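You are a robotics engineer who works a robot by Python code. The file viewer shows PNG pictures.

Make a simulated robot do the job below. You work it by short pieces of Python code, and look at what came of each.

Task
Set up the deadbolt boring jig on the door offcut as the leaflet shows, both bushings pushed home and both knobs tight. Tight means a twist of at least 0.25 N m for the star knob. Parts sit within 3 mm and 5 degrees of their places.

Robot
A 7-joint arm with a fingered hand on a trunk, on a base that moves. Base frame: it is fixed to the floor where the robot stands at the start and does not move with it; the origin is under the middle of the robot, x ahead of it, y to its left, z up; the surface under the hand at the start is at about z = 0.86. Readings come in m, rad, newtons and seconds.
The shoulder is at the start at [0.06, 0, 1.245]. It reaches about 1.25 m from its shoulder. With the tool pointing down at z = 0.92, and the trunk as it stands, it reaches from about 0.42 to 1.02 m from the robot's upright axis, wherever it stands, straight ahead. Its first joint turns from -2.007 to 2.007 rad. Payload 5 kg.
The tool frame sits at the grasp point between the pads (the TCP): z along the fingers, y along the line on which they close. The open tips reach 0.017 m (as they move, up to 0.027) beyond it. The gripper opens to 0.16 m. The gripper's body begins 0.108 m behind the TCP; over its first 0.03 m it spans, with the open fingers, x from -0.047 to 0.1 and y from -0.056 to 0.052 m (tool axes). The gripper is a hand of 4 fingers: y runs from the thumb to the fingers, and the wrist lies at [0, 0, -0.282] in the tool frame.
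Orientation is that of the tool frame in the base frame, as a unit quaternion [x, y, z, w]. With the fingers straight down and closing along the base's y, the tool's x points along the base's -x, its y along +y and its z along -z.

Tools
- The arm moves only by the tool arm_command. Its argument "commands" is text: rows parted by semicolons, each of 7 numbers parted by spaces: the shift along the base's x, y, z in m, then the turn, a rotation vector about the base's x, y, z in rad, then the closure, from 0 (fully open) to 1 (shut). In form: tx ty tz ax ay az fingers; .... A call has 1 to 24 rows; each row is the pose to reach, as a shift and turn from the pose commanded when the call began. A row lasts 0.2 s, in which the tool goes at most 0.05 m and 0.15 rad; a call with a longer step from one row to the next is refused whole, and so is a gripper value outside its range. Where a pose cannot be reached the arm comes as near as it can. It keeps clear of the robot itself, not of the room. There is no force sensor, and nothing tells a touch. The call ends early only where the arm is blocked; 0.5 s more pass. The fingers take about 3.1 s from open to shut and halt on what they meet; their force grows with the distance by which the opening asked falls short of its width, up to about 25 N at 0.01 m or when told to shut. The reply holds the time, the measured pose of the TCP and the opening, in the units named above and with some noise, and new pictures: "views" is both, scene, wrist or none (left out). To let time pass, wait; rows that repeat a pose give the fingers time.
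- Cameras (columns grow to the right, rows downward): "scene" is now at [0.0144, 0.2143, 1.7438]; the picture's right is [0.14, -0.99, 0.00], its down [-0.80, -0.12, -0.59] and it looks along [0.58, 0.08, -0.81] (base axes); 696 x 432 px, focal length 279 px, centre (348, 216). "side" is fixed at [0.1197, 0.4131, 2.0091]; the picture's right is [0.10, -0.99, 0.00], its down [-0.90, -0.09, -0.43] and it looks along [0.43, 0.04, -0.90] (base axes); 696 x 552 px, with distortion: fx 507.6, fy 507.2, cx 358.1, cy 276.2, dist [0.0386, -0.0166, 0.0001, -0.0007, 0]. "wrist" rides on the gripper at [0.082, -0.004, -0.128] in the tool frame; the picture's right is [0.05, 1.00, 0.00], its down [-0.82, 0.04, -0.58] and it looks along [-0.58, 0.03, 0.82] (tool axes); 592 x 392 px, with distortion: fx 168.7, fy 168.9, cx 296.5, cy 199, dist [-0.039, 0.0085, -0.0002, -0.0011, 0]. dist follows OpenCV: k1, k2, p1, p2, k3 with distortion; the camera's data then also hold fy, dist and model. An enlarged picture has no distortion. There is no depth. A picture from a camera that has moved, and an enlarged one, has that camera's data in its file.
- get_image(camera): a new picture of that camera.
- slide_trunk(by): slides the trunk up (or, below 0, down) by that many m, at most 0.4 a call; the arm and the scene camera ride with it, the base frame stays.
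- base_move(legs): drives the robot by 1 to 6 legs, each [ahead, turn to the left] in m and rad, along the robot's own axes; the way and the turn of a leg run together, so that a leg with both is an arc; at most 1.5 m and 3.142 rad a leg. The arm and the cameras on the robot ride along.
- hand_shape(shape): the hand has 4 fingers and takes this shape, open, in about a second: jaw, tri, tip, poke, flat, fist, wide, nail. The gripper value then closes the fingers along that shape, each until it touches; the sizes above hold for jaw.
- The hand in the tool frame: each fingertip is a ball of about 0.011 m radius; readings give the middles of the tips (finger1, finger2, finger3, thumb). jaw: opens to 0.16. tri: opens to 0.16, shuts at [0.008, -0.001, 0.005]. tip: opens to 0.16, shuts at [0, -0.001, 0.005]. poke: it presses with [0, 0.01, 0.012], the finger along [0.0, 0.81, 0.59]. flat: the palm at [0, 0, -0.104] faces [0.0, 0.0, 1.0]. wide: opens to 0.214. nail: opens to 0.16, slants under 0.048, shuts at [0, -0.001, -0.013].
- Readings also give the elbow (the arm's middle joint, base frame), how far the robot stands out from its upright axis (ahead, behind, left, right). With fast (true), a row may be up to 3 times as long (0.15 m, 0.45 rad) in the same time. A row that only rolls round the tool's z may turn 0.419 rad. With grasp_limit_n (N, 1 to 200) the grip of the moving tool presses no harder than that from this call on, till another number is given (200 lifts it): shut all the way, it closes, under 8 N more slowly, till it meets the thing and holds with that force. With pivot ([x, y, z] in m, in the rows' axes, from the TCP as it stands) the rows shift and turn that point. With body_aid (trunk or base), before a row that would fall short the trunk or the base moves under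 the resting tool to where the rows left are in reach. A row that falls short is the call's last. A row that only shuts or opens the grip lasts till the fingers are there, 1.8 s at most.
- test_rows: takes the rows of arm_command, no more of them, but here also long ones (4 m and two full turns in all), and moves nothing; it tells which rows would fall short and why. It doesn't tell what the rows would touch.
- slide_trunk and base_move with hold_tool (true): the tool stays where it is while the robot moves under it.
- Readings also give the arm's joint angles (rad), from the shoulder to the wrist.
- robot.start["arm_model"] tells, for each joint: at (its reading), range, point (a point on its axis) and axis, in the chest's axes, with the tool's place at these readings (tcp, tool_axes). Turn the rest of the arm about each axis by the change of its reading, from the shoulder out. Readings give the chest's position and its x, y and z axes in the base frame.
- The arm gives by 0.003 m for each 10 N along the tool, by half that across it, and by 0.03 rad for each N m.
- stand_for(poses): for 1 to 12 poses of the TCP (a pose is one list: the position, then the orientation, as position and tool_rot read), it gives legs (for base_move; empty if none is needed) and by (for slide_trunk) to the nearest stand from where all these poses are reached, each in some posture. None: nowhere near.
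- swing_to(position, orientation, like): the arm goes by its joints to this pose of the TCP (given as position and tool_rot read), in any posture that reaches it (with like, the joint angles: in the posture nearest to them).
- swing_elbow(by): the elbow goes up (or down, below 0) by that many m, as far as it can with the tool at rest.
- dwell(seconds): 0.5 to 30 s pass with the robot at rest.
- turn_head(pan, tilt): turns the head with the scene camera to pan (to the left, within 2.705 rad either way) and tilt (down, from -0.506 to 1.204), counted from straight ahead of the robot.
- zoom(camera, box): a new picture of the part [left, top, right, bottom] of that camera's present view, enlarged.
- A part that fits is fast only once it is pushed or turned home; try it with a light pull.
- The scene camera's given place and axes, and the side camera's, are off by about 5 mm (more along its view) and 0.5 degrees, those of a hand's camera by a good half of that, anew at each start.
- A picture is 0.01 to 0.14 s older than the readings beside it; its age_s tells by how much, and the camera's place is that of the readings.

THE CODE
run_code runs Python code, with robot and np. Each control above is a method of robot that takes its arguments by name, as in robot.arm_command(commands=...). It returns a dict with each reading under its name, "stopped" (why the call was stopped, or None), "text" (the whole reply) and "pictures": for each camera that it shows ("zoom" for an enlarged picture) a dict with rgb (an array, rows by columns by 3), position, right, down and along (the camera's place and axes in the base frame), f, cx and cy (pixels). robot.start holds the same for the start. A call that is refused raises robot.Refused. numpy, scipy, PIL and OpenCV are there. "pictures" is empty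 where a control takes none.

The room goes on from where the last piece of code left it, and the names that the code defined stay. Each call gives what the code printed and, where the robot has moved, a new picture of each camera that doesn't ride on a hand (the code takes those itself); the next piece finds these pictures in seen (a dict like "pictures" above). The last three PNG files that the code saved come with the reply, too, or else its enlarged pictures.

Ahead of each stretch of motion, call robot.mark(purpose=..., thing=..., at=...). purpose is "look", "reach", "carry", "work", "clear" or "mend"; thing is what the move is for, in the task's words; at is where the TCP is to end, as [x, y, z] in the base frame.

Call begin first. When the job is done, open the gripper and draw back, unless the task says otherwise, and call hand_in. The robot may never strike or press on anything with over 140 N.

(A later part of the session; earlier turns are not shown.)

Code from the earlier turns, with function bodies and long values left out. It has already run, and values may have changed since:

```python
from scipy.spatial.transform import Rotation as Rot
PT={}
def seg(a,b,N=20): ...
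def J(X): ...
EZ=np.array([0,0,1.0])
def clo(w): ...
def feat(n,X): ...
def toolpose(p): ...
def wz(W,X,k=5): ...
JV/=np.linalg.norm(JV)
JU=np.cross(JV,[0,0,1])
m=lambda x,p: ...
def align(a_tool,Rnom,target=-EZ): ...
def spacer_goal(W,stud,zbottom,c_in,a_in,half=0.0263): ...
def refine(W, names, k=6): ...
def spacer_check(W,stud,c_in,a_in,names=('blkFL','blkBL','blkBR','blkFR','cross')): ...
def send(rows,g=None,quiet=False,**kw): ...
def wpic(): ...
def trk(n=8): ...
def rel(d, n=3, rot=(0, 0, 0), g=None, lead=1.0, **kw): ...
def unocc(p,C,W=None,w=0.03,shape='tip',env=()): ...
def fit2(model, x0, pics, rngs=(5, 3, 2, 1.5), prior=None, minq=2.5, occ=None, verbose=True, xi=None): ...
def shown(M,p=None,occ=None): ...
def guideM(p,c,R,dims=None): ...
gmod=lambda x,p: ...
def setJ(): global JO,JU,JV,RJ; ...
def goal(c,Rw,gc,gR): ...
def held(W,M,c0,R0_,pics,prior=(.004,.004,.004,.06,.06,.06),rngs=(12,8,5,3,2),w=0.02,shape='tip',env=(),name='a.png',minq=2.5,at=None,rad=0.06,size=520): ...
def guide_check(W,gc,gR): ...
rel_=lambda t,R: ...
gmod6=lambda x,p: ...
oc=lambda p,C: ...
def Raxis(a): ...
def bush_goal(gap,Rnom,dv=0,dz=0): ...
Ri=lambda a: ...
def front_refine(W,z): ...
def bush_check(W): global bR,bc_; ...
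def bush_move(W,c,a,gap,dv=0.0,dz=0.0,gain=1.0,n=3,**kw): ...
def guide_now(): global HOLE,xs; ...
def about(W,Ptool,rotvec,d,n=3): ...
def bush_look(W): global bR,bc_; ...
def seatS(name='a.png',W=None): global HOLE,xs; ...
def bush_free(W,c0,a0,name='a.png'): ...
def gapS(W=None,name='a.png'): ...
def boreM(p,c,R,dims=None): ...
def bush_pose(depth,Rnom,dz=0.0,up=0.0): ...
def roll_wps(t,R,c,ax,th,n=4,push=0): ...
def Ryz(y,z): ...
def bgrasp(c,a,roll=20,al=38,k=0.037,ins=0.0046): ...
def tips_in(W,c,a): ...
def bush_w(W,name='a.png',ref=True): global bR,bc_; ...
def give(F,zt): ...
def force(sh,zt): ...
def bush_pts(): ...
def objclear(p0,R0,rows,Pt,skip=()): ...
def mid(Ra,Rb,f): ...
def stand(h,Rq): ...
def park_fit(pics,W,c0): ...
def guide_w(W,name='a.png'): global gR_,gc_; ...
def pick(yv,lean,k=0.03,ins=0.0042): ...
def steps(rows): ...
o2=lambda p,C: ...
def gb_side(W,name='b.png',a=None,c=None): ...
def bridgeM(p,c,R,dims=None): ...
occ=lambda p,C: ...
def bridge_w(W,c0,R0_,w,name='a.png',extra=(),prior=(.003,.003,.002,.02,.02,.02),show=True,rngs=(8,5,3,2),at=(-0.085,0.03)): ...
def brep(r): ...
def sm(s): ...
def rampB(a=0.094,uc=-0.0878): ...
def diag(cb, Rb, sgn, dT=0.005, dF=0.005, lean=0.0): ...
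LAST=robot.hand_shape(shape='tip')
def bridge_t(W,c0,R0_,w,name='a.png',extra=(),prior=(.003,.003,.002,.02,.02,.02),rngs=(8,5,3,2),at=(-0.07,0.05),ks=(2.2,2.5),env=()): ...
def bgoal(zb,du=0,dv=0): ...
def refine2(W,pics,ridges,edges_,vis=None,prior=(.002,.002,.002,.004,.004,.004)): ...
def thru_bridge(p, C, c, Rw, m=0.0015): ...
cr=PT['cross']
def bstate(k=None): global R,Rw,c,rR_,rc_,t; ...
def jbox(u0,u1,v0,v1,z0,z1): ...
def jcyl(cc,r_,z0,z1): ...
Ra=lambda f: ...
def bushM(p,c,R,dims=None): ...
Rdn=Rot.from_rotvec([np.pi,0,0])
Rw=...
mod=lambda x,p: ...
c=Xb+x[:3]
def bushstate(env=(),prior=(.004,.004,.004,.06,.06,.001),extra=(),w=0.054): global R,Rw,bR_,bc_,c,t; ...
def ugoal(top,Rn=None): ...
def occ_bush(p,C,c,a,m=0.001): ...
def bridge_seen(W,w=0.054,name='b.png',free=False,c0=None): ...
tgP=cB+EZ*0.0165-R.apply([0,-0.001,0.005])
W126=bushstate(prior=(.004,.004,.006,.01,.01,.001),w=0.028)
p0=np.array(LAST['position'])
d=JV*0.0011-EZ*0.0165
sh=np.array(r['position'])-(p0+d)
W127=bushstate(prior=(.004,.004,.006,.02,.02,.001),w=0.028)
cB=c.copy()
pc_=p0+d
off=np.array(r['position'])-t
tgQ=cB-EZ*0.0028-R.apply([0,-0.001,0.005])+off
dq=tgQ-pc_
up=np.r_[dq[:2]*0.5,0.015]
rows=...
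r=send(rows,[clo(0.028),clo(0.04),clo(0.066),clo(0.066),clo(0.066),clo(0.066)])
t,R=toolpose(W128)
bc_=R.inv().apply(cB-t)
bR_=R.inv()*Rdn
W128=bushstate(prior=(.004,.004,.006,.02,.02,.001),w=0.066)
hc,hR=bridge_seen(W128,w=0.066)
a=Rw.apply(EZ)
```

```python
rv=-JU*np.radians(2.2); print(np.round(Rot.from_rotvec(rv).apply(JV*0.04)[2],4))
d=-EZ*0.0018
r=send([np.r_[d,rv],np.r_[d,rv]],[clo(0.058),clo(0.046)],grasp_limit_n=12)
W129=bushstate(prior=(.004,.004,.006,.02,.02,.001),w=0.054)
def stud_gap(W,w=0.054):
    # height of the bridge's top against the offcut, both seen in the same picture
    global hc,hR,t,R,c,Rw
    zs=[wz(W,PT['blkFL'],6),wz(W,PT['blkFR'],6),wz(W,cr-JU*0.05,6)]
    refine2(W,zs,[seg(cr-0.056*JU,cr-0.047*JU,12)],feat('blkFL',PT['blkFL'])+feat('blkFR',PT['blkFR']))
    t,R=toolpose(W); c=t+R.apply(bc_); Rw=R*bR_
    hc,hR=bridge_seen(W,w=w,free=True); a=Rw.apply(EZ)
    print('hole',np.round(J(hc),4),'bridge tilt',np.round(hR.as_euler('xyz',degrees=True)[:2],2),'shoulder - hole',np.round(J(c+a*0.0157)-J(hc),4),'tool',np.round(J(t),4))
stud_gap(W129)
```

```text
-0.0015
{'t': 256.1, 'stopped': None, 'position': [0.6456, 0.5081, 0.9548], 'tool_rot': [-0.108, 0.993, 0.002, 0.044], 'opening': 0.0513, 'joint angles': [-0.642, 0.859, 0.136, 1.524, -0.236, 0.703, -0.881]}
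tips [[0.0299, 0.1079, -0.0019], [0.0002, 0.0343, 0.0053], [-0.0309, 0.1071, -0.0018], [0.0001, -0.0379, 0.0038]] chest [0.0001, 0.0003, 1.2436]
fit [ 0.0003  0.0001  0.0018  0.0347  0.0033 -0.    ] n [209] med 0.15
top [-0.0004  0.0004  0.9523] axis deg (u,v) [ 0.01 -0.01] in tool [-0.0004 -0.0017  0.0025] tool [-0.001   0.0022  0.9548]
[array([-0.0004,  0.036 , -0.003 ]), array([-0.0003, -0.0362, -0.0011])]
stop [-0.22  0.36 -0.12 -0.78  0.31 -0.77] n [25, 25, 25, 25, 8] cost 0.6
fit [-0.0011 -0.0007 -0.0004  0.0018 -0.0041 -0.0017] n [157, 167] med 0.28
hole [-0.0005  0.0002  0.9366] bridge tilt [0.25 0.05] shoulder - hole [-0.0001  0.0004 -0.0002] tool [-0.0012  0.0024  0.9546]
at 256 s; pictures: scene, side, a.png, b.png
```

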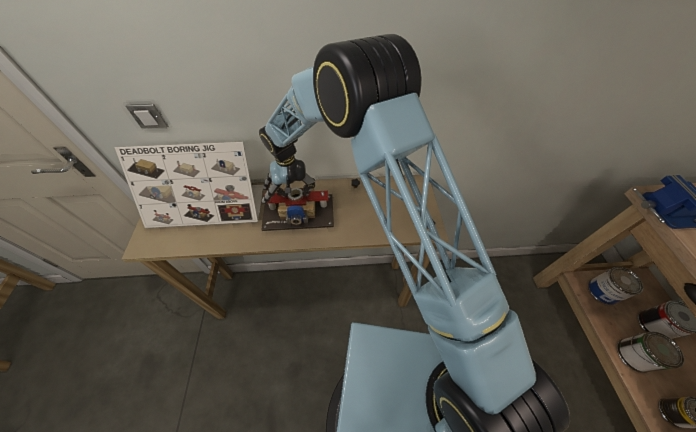

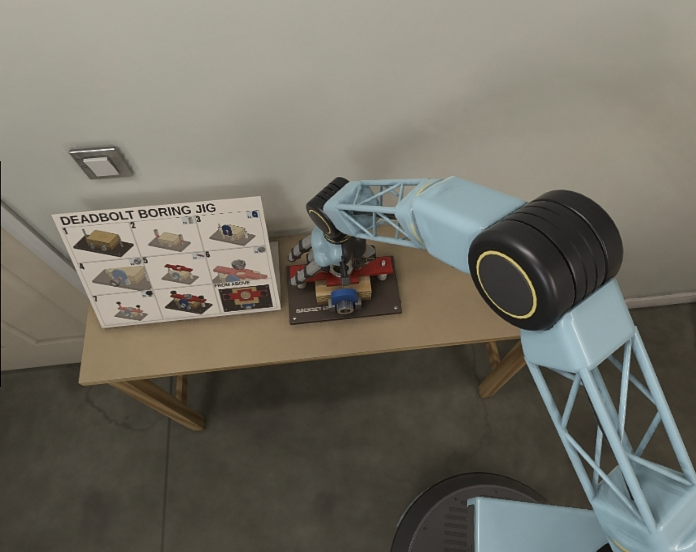

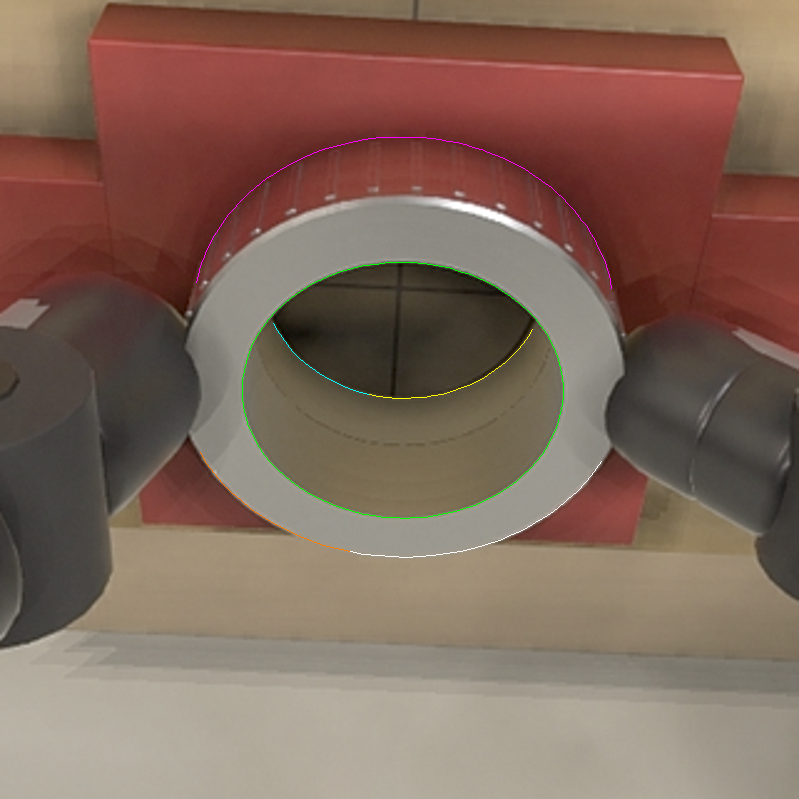

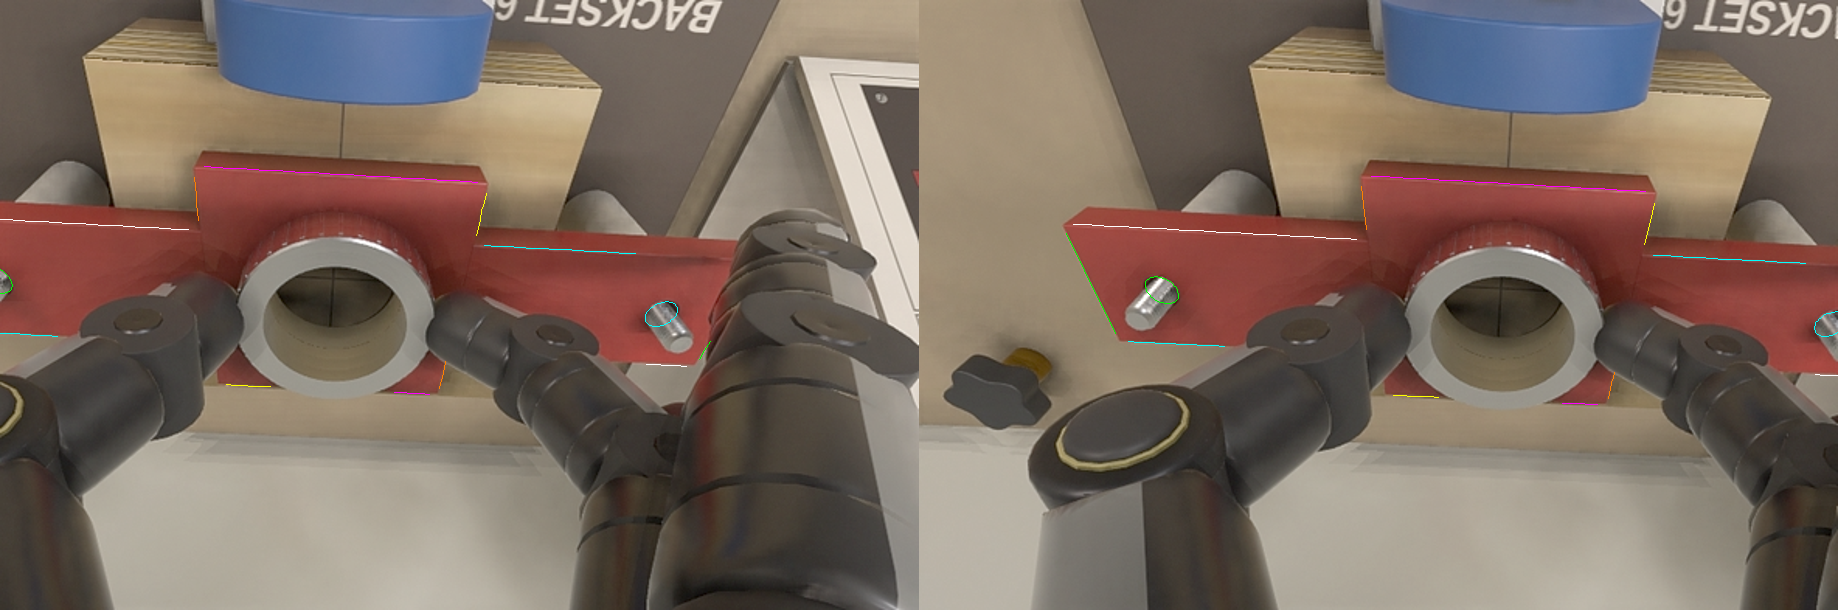

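```python
r=send([np.r_[EZ*z_,0,0,0] for z_ in(0.0015,0.0033,0.0045)])
W130=bushstate(prior=(.004,.004,.004,.04,.04,.001),w=0.054)
stud_gap(W130)
```

```text
{'t': 257.1, 'stopped': None, 'position': [0.6453, 0.509, 0.9571], 'tool_rot': [-0.108, 0.993, 0.002, 0.044], 'opening': 0.0513, 'joint angles': [-0.644, 0.857, 0.136, 1.522, -0.236, 0.707, -0.881]}
tips [[0.0305, 0.1027, 0.0021], [0.0002, 0.0343, 0.0053], [-0.0304, 0.096, 0.0046], [0.0001, -0.0379, 0.0038]] chest [0.0002, 0.0005, 1.2436]
fit [ 0.0002  0.0002 -0.0004 -0.006   0.0007 -0.    ] n [232] med 0.25
top [0.0002 0.002  0.9534] axis deg (u,v) [-0.05 -0.45] in tool [-0.0006 -0.0015  0.003 ] tool [-0.0007  0.0036  0.9563]
[array([-0.0006,  0.0358, -0.0026]), array([-0.0005, -0.0364, -0.0006])]
stop [-0.09 -0.52 -0.03 -0.19  0.68 -1.25] n [25, 25, 25, 25, 8] cost 0.6
fit [-0.001  -0.0008 -0.0003  0.0033 -0.0069 -0.0032] n [140, 173] med 0.32
hole [-0.0005  0.0002  0.9367] bridge tilt [0.42 0.1 ] shoulder - hole [0.0003 0.0011 0.0009] tool [-0.0009  0.003   0.9562]
at 257 s; pictures: scene, side, a.png, b.png
```

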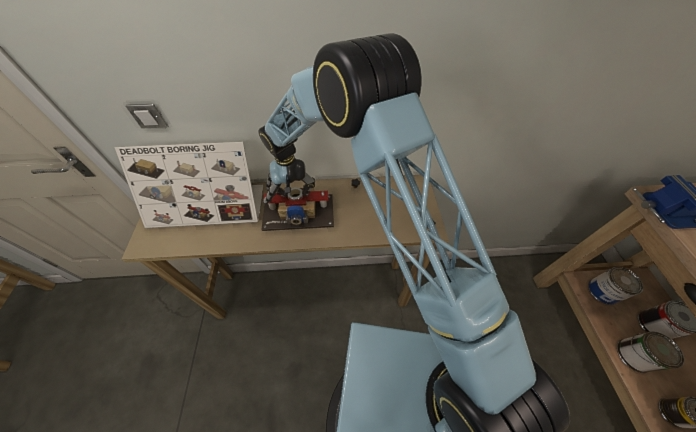

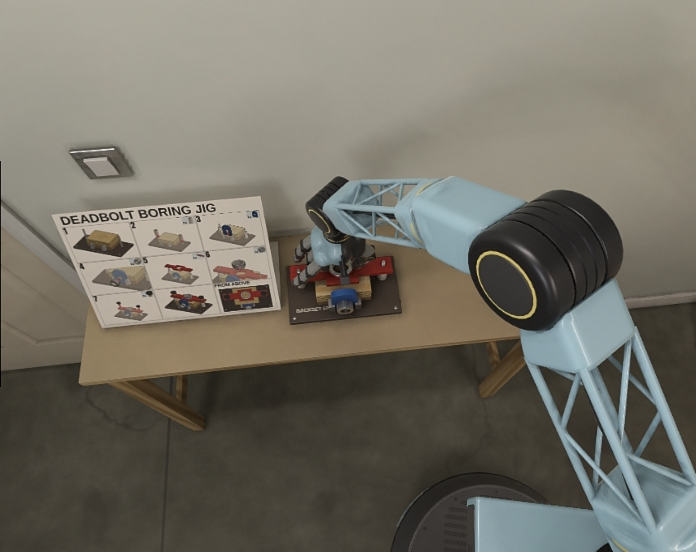

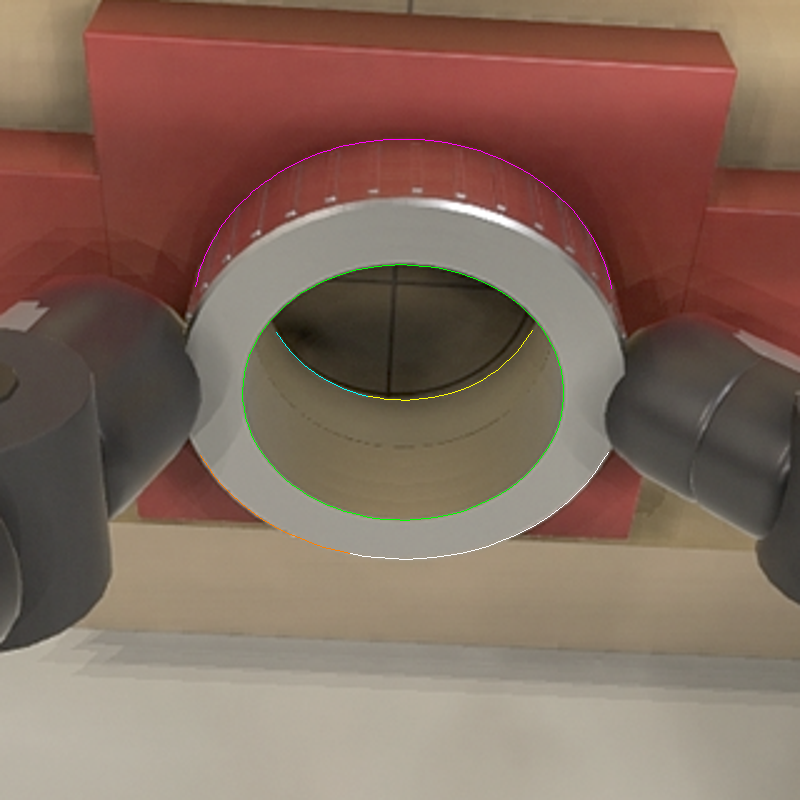

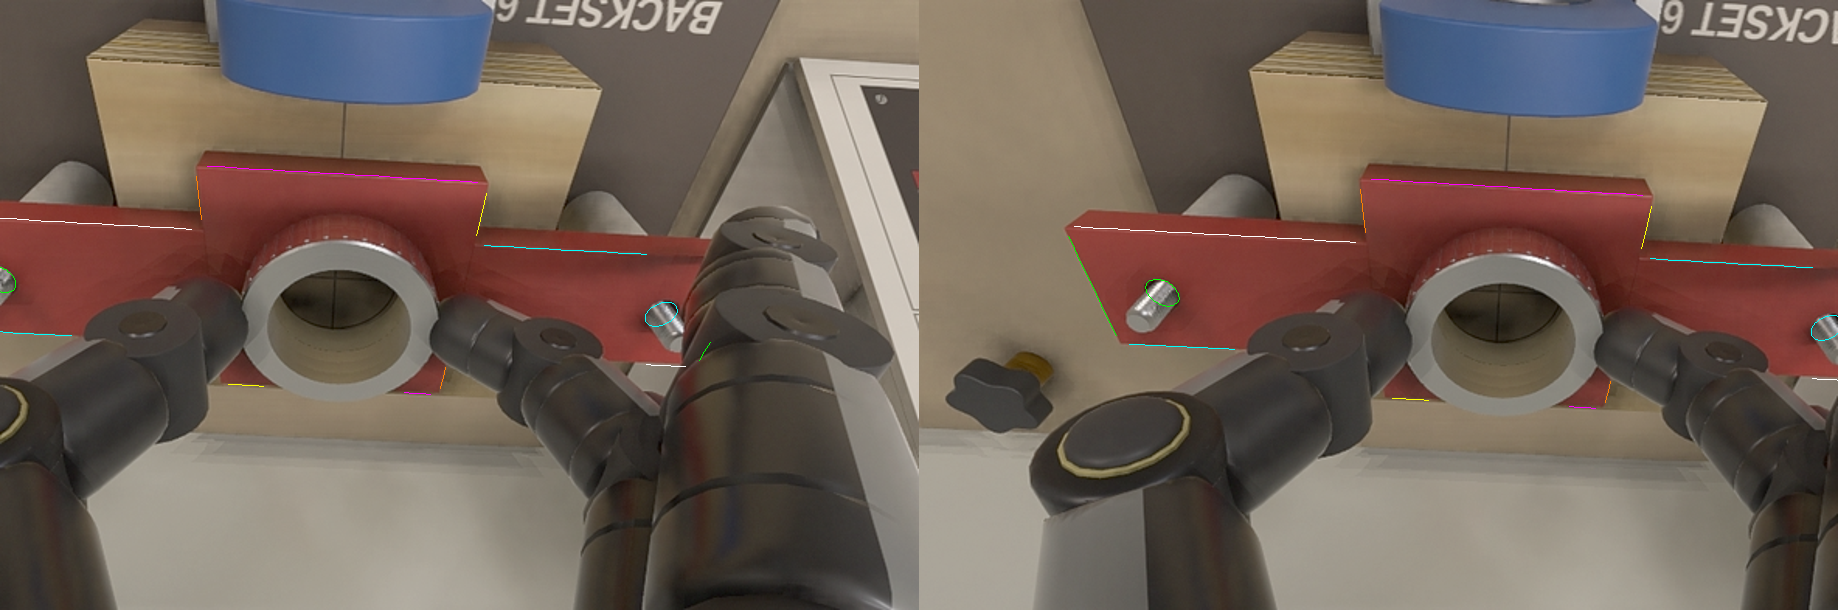

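```python
robot.mark(purpose='mend',thing='large bushing',at=[float(x) for x in t+EZ*0.018])
d=-JV*0.0006+EZ*0.0065
r=send([np.r_[d*a_,0,0,0] for a_ in(0.3,0.7,1)])
W131=bushstate(prior=(.004,.004,.004,.04,.04,.001),w=0.054)
stud_gap(W131)
```

```text
{'t': 258.0, 'stopped': None, 'position': [0.6471, 0.5076, 0.9638], 'tool_rot': [-0.108, 0.993, 0.002, 0.045], 'opening': 0.0513, 'joint angles': [-0.639, 0.848, 0.138, 1.522, -0.234, 0.716, -0.885]}
tips [[0.0305, 0.1027, 0.0021], [0.0002, 0.0343, 0.0053], [-0.0304, 0.096, 0.0046], [0.0001, -0.0379, 0.0038]] chest [0.0001, 0.0004, 1.2436]
fit [-0.0004 -0.0001  0.0004 -0.0014  0.0044 -0.    ] n [231] med 0.17
top [0.0008 0.0009 0.961 ] axis deg (u,v) [-0.31 -0.47] in tool [-0.0002 -0.0015  0.0026] tool [0.0003 0.0025 0.9635]
[array([-0.0002,  0.0358, -0.003 ]), array([-0.0001, -0.0364, -0.001 ])]
stop [-0.24 -0.76  0.13 -0.99  0.41 -1.32] n [25, 25, 25, 25, 9] cost 0.7
fit [-0.0011 -0.0006 -0.0005 -0.0031  0.0017 -0.003 ] n [150, 171] med 0.23
hole [-0.0006  0.0003  0.9365] bridge tilt [-0.14 -0.15] shoulder - hole [ 0.0008 -0.0004  0.0089] tool [-0.0001  0.0016  0.9636]
at 258 s; pictures: scene, side, a.png, b.png
```

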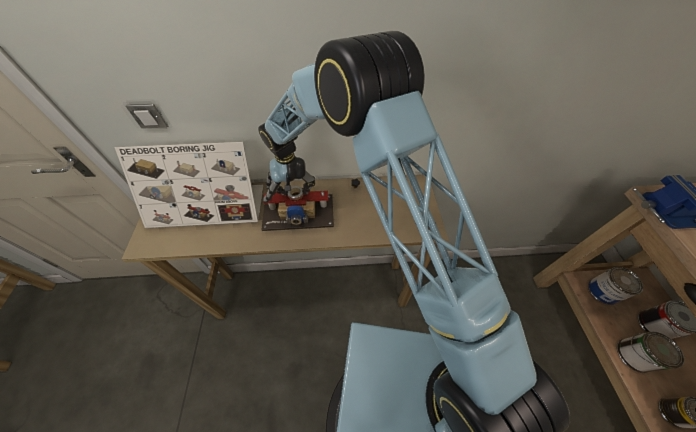

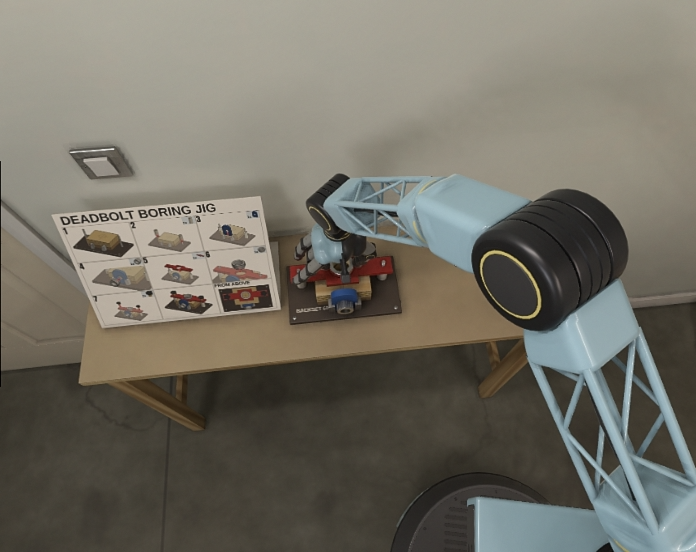

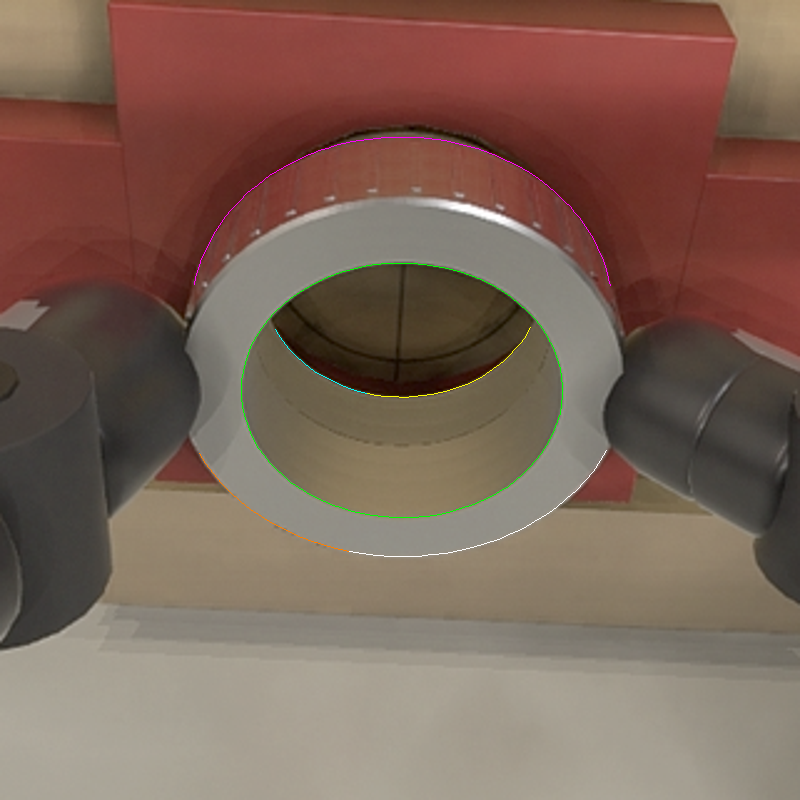

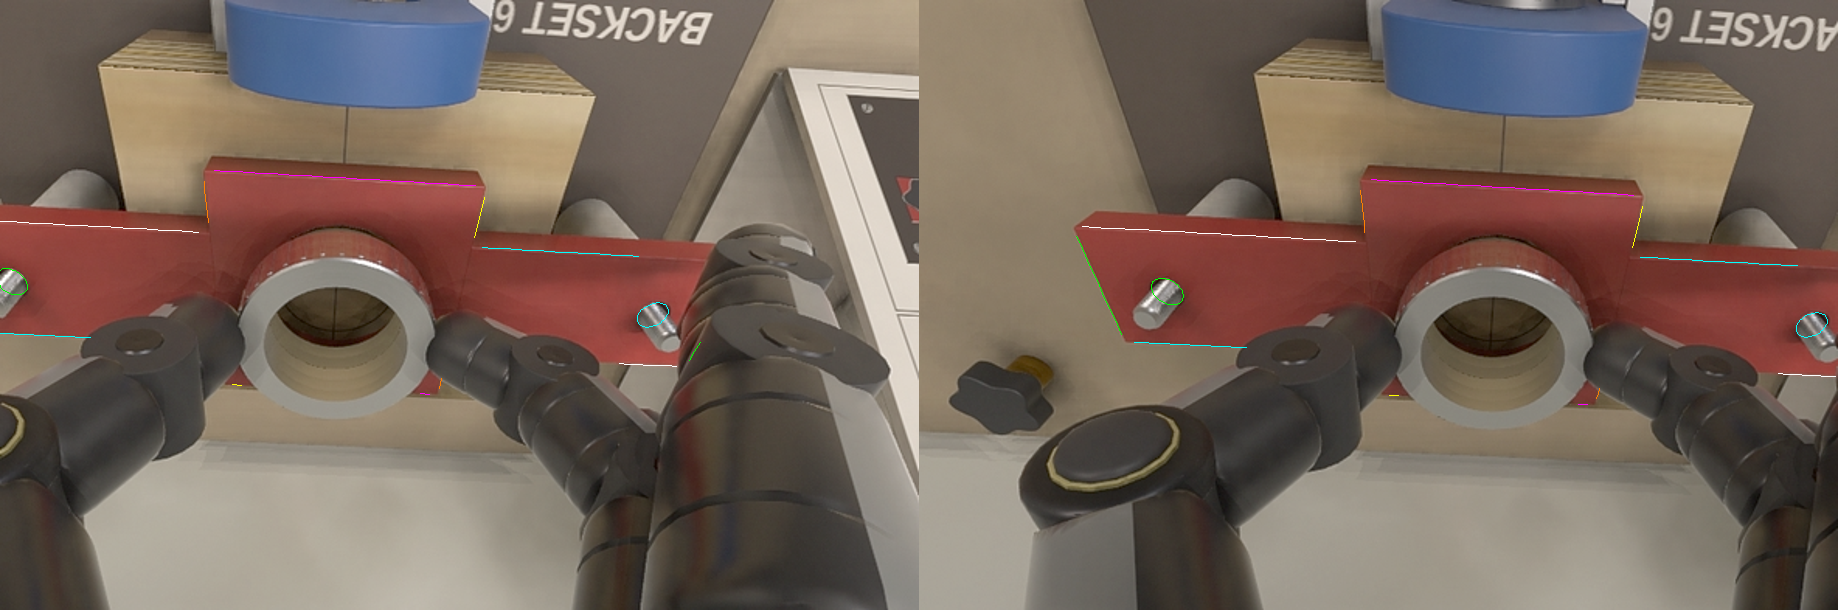

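```python
rv=(align(bR_.apply(EZ),R)*R.inv()).as_rotvec(); print(np.degrees(rv))
rows=[np.r_[EZ*z_-JU*u_,rv*a_] for z_,u_,a_ in((0.004,0,0),(0.010,0,0.5),(0.014,0,1),(0.014,0,1),(0.010,0.0,1),(0.006,0.0,1),(0.004,0.0,1))]
r=send(rows)
def brel(pr=(.004,.004,.004,.06,.06,.001),w=0.054):
    global hc,hR,a
    W=bushstate(prior=pr,w=w); hc,hR=bridge_seen(W,w=w,free=True); a=Rw.apply(EZ)
    print('hole',np.round(J(hc),4),'bridge tilt',np.round(hR.as_euler('xyz',degrees=True)[:2],2),'shank end - hole',np.round(J(c+a*0.0267)-J(hc),4),'shoulder - hole',np.round(J(c+a*0.0157)-J(hc),4))
    return W
W132=brel()
```

```text
[ 0.5858 -0.2249  0.    ]
{'t': 259.8, 'stopped': None, 'position': [0.6464, 0.5085, 0.9702], 'tool_rot': [-0.107, 0.993, 0.007, 0.048], 'opening': 0.0513, 'joint angles': [-0.635, 0.834, 0.143, 1.538, -0.234, 0.698, -0.883]}
tips [[0.0305, 0.1027, 0.0021], [0.0002, 0.0343, 0.0053], [-0.0304, 0.096, 0.0046], [0.0001, -0.0379, 0.0038]] chest [0.0003, 0.0005, 1.2436]
fit [ 0.      0.     -0.0001 -0.0012  0.0019  0.    ] n [238] med 0.13
top [-0.0004  0.0011  0.966 ] axis deg (u,v) [0.04 0.1 ] in tool [-0.0002 -0.0015  0.0026] tool [-0.0009  0.0026  0.9686]
[array([-0.0003,  0.0358, -0.0026]), array([-0.0001, -0.0364, -0.0013])]
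fit [-0.0011 -0.0006 -0.0003 -0.0025  0.0045 -0.0001] n [169, 187] med 0.23
hole [-0.0005  0.0003  0.9367] bridge tilt [-0.28 -0.08] shank end - hole [0.0001 0.0008 0.0026] shoulder - hole [0.0001 0.0008 0.0136]
at 260 s; pictures: scene, side, a.png, b.png
```

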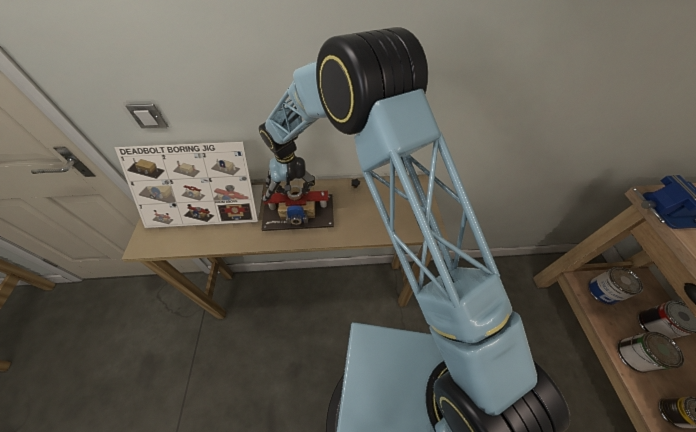

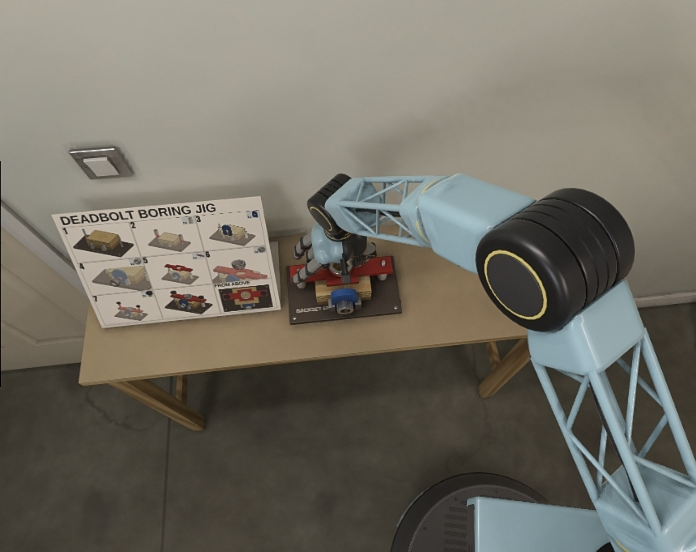

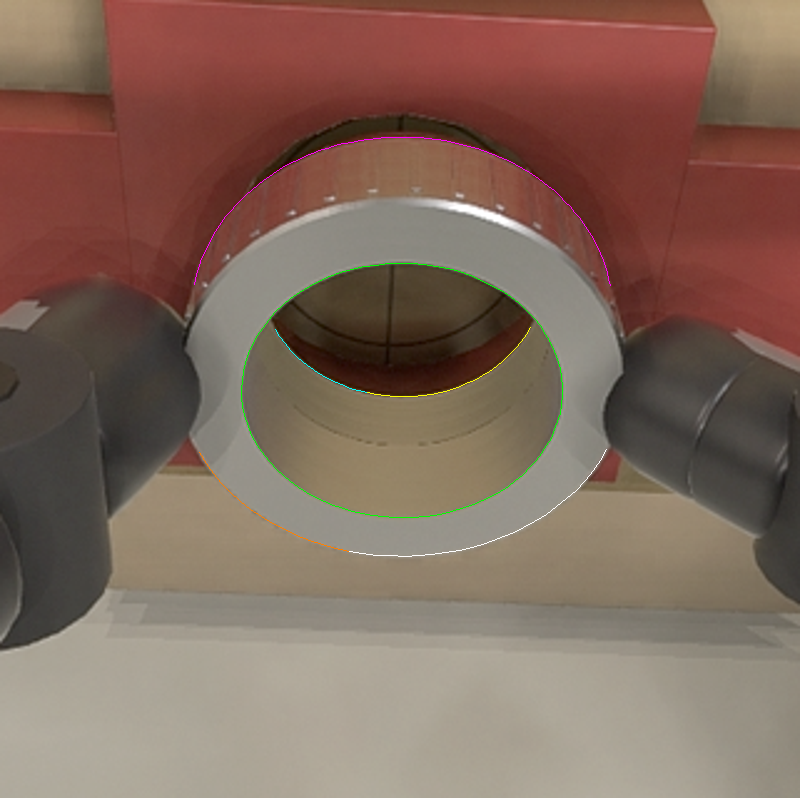

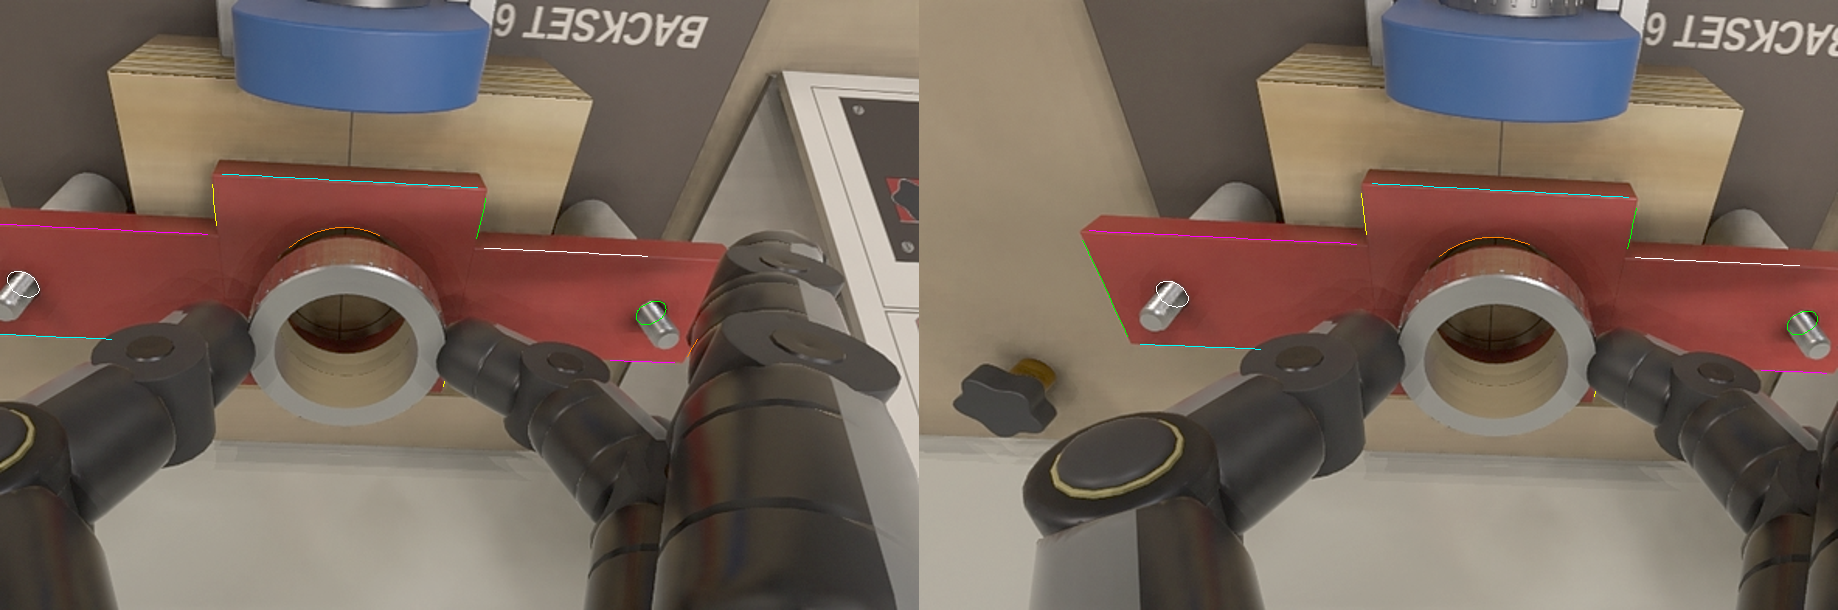

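```python
robot.mark(purpose='work',thing='large bushing',at=[float(x) for x in t-EZ*0.014])
d=-JV*0.0007-EZ*0.0065
rows=[np.r_[d[0]*a_,d[1]*a_,d[2]*b_,0,0,0] for a_,b_ in((1,0.15),(1,0.35),(1,0.57),(1,0.8),(1,1))]
r=send(rows)
W133=brel()
```

```text
{'t': 261.1, 'stopped': None, 'position': [0.646, 0.5075, 0.9635], 'tool_rot': [-0.107, 0.993, 0.007, 0.048], 'opening': 0.0513, 'joint angles': [-0.635, 0.841, 0.141, 1.539, -0.236, 0.689, -0.883]}
tips [[0.0305, 0.1027, 0.0021], [0.0002, 0.0343, 0.0053], [-0.0304, 0.096, 0.0046], [0.0001, -0.0379, 0.0038]] chest [0.0003, 0.0006, 1.2436]
fit [ 0.      0.     -0.      0.0003 -0.0015 -0.    ] n [238] med 0.15
top [-0.0001 -0.0002  0.9594] axis deg (u,v) [0.22 0.15] in tool [-0.0003 -0.0015  0.0027] tool [-0.0006  0.0013  0.962 ]
[array([-0.0003,  0.0358, -0.0025]), array([-0.0002, -0.0364, -0.0013])]
fit [-0.0007 -0.0007 -0.0006 -0.0016  0.0026 -0.0003] n [155, 177] med 0.25
hole [-0.0001  0.0002  0.9364] bridge tilt [-0.17 -0.06] shank end - hole [ 0.0002 -0.0003 -0.0037] shoulder - hole [ 0.0001 -0.0003  0.0073]
at 261 s; pictures: scene, side, a.png, b.png
```

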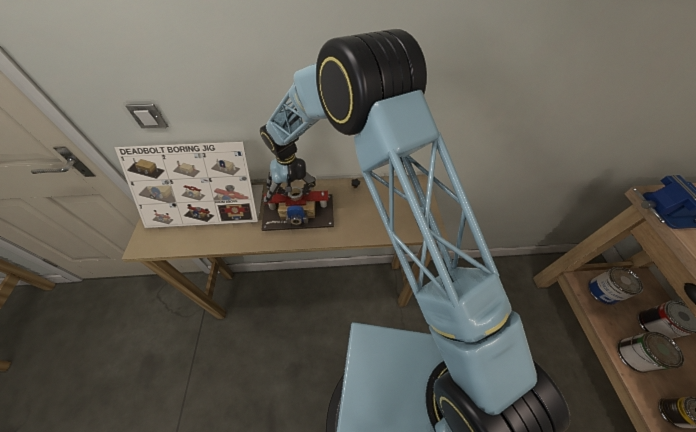

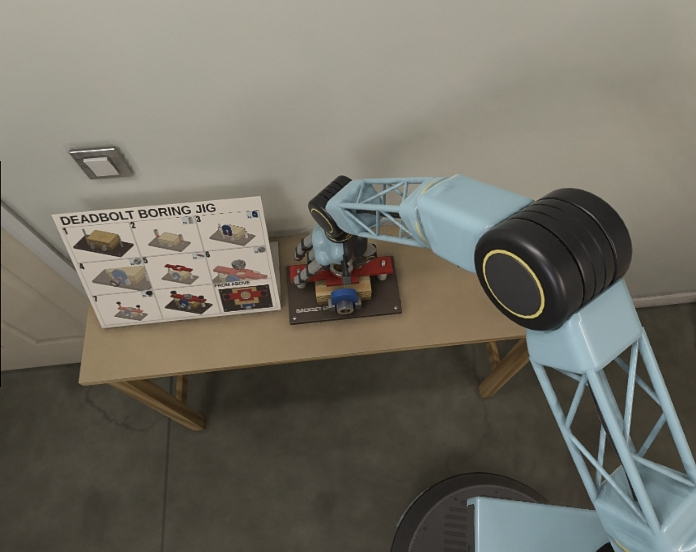

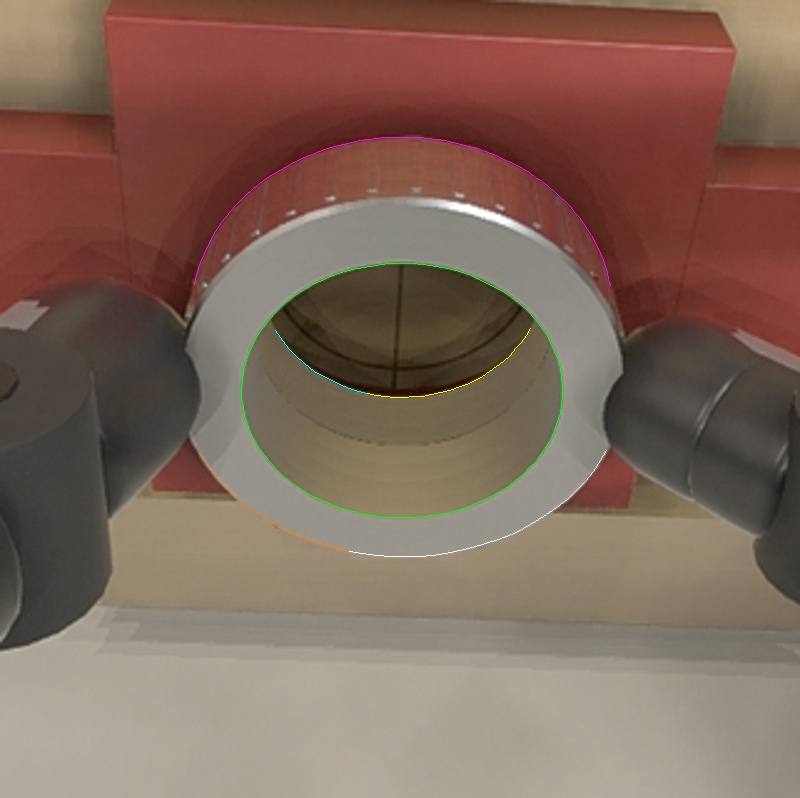

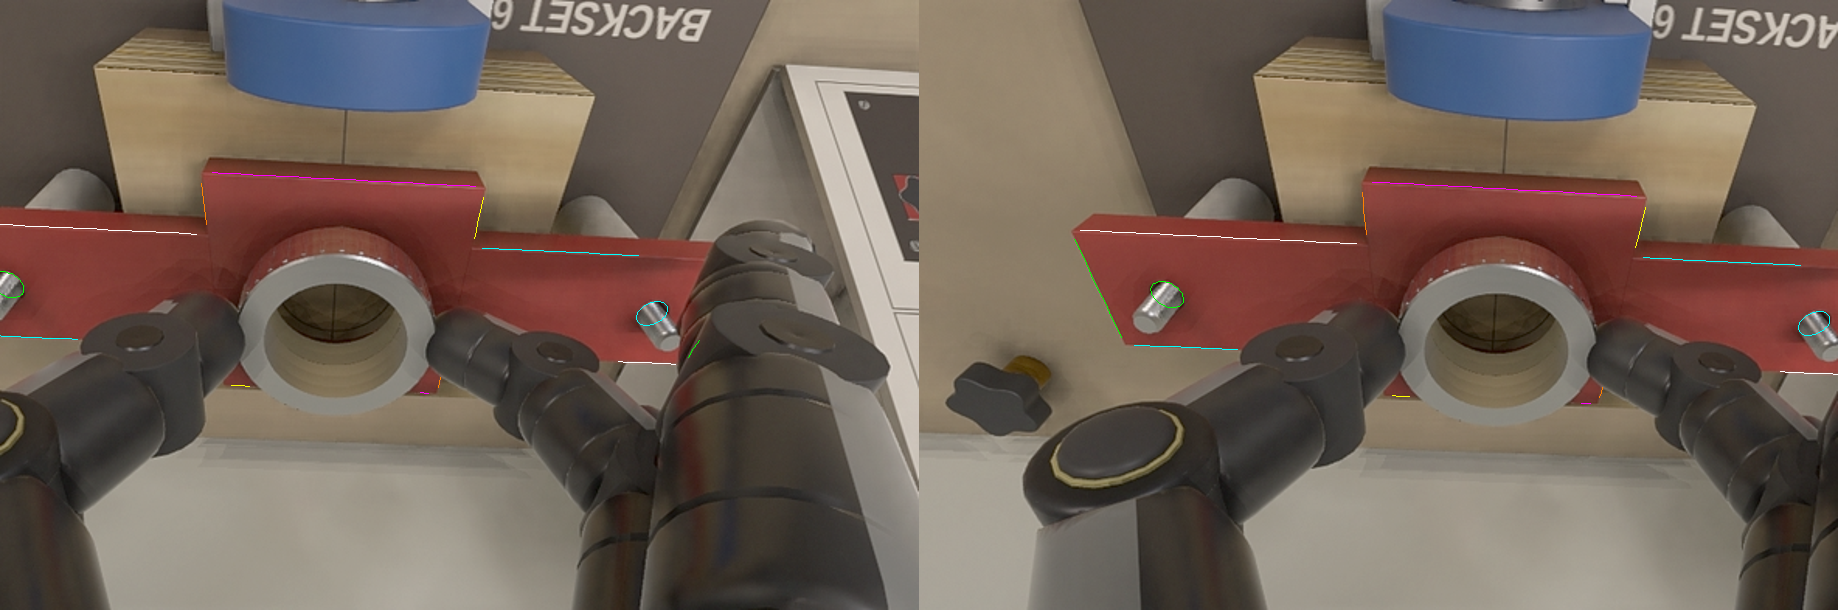

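```python
p0=np.array(LAST['position']); d=JV*0.0002-EZ*0.0125
rows=[np.r_[d[0]*a_,d[1]*a_,d[2]*b_,0,0,0] for a_,b_ in((1,0.15),(1,0.33),(1,0.5),(1,0.67),(1,0.85),(1,1))]
r=send(rows); sh=np.array(r['position'])-(p0+d); print('short',np.round(sh,4),'force',np.round(force(sh,R.apply(EZ)),1))
W134=brel()
```

```text
{'t': 262.5, 'stopped': None, 'position': [0.6459, 0.5081, 0.9554], 'tool_rot': [-0.106, 0.993, 0.004, 0.05], 'opening': 0.0513, 'joint angles': [-0.642, 0.855, 0.134, 1.534, -0.243, 0.686, -0.876]}
tips [[0.0305, 0.1027, 0.0021], [0.0002, 0.0343, 0.0053], [-0.0304, 0.096, 0.0046], [0.0001, -0.0379, 0.0038]] chest [-0.0002, 0.0001, 1.2438]
short [-0.0001  0.0004  0.0044] force [ 1.   3.1 14.8]
fit [ 0.0001  0.0001 -0.      0.0053  0.006   0.    ] n [209] med 0.17
top [ 0.0002 -0.0006  0.9525] axis deg (u,v) [0.01 0.1 ] in tool [-0.0004 -0.0015  0.0027] tool [-0.0005  0.0009  0.9551]
[array([-0.0004,  0.0358, -0.0028]), array([-0.0004, -0.0364, -0.001 ])]
fit [-0.001  -0.0008 -0.0001  0.0008 -0.0066 -0.0026] n [146, 170] med 0.26
hole [-0.0005  0.0002  0.9369] bridge tilt [ 0.38 -0.03] shank end - hole [ 0.0007 -0.0007 -0.0111] shoulder - hole [ 0.0007 -0.0007 -0.0001]
at 263 s; pictures: scene, side, a.png, b.png
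```

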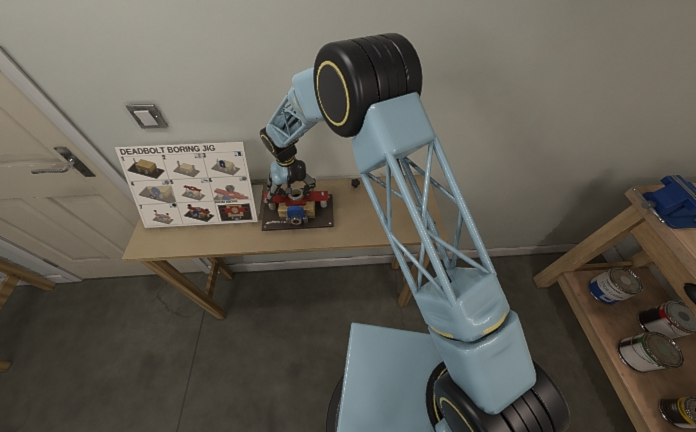

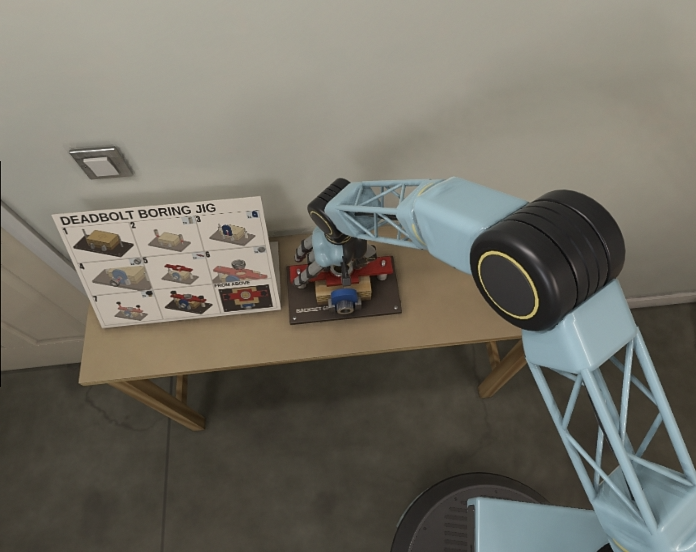

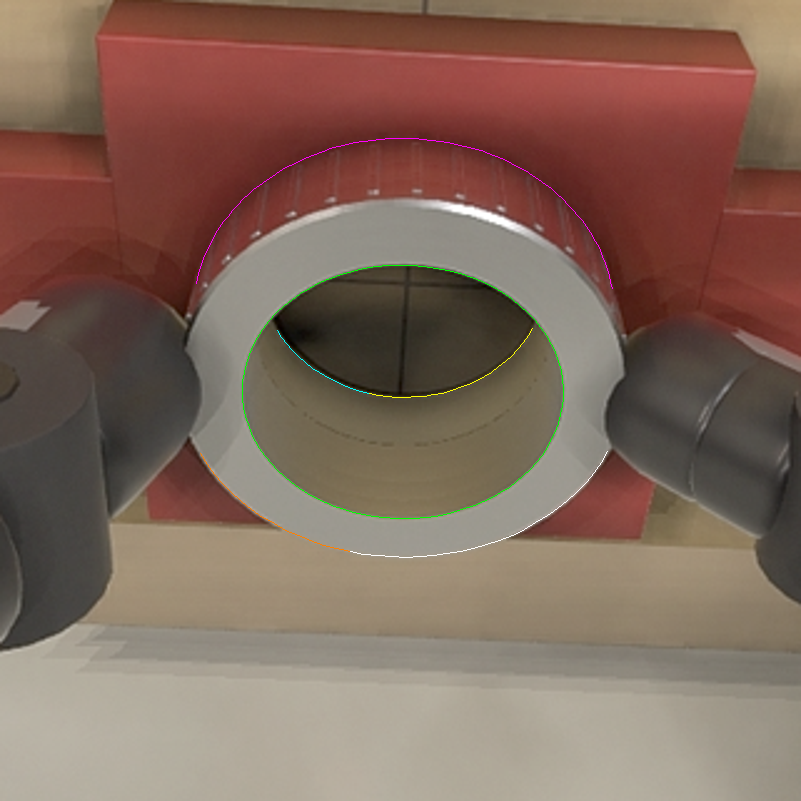

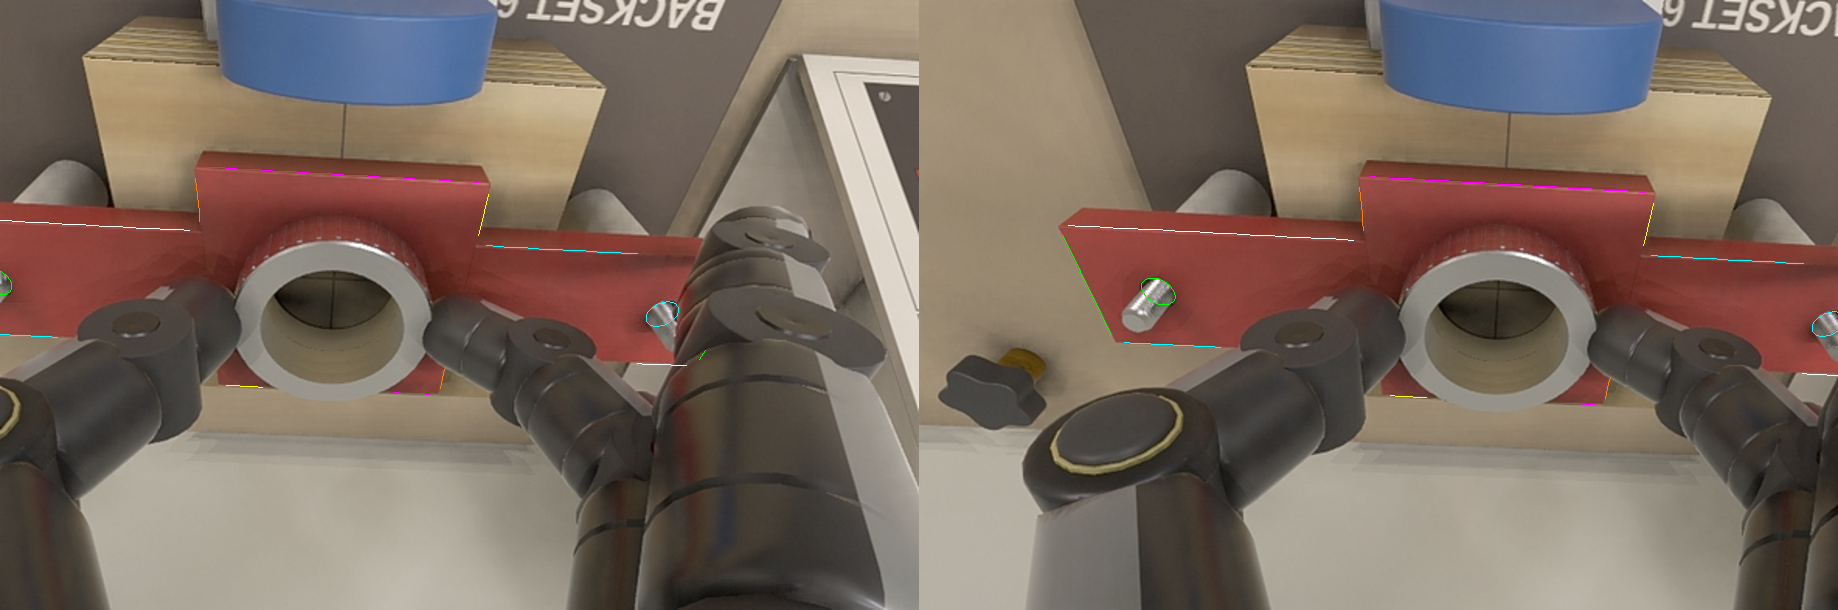

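```python
d=(-JU+JV)*0.0005+EZ*0.0095
r=send([np.r_[d*a_,0,0,0] for a_ in(0.35,0.65,0.87,1)])
W135=bushstate(prior=(.004,.004,.004,.04,.04,.001),w=0.054)
stud_gap(W135)
```

```text
{'t': 263.6, 'stopped': None, 'position': [0.647, 0.5079, 0.9572], 'tool_rot': [-0.106, 0.993, 0.007, 0.048], 'opening': 0.0513, 'joint angles': [-0.635, 0.85, 0.141, 1.536, -0.239, 0.686, -0.881]}
tips [[0.0305, 0.1027, 0.0021], [0.0002, 0.0343, 0.0053], [-0.0304, 0.096, 0.0046], [0.0001, -0.0379, 0.0038]] chest [0.0003, 0.0005, 1.2436]
fit [ 0.      0.     -0.0002 -0.0065 -0.002   0.    ] n [237] med 0.17
top [0.0015 0.0015 0.9541] axis deg (u,v) [-0.02  0.1 ] in tool [-0.0004 -0.0015  0.0029] tool [0.0008 0.0029 0.9569]
[array([-0.0005,  0.0358, -0.0023]), array([-0.0004, -0.0364, -0.0011])]
stop [-0.5  -1.09  0.49  0.65  0.87 -0.82] n [25, 25, 25, 25, 8] cost 2.0
fit [-0.0011 -0.0007 -0.0004  0.0007 -0.0031 -0.0023] n [138, 173] med 0.28
hole [-0.0005  0.0003  0.9366] bridge tilt [0.18 0.  ] shoulder - hole [0.0012 0.0003 0.0022] tool [-0.      0.002   0.9574]
at 264 s; pictures: scene, side, a.png, b.png
```

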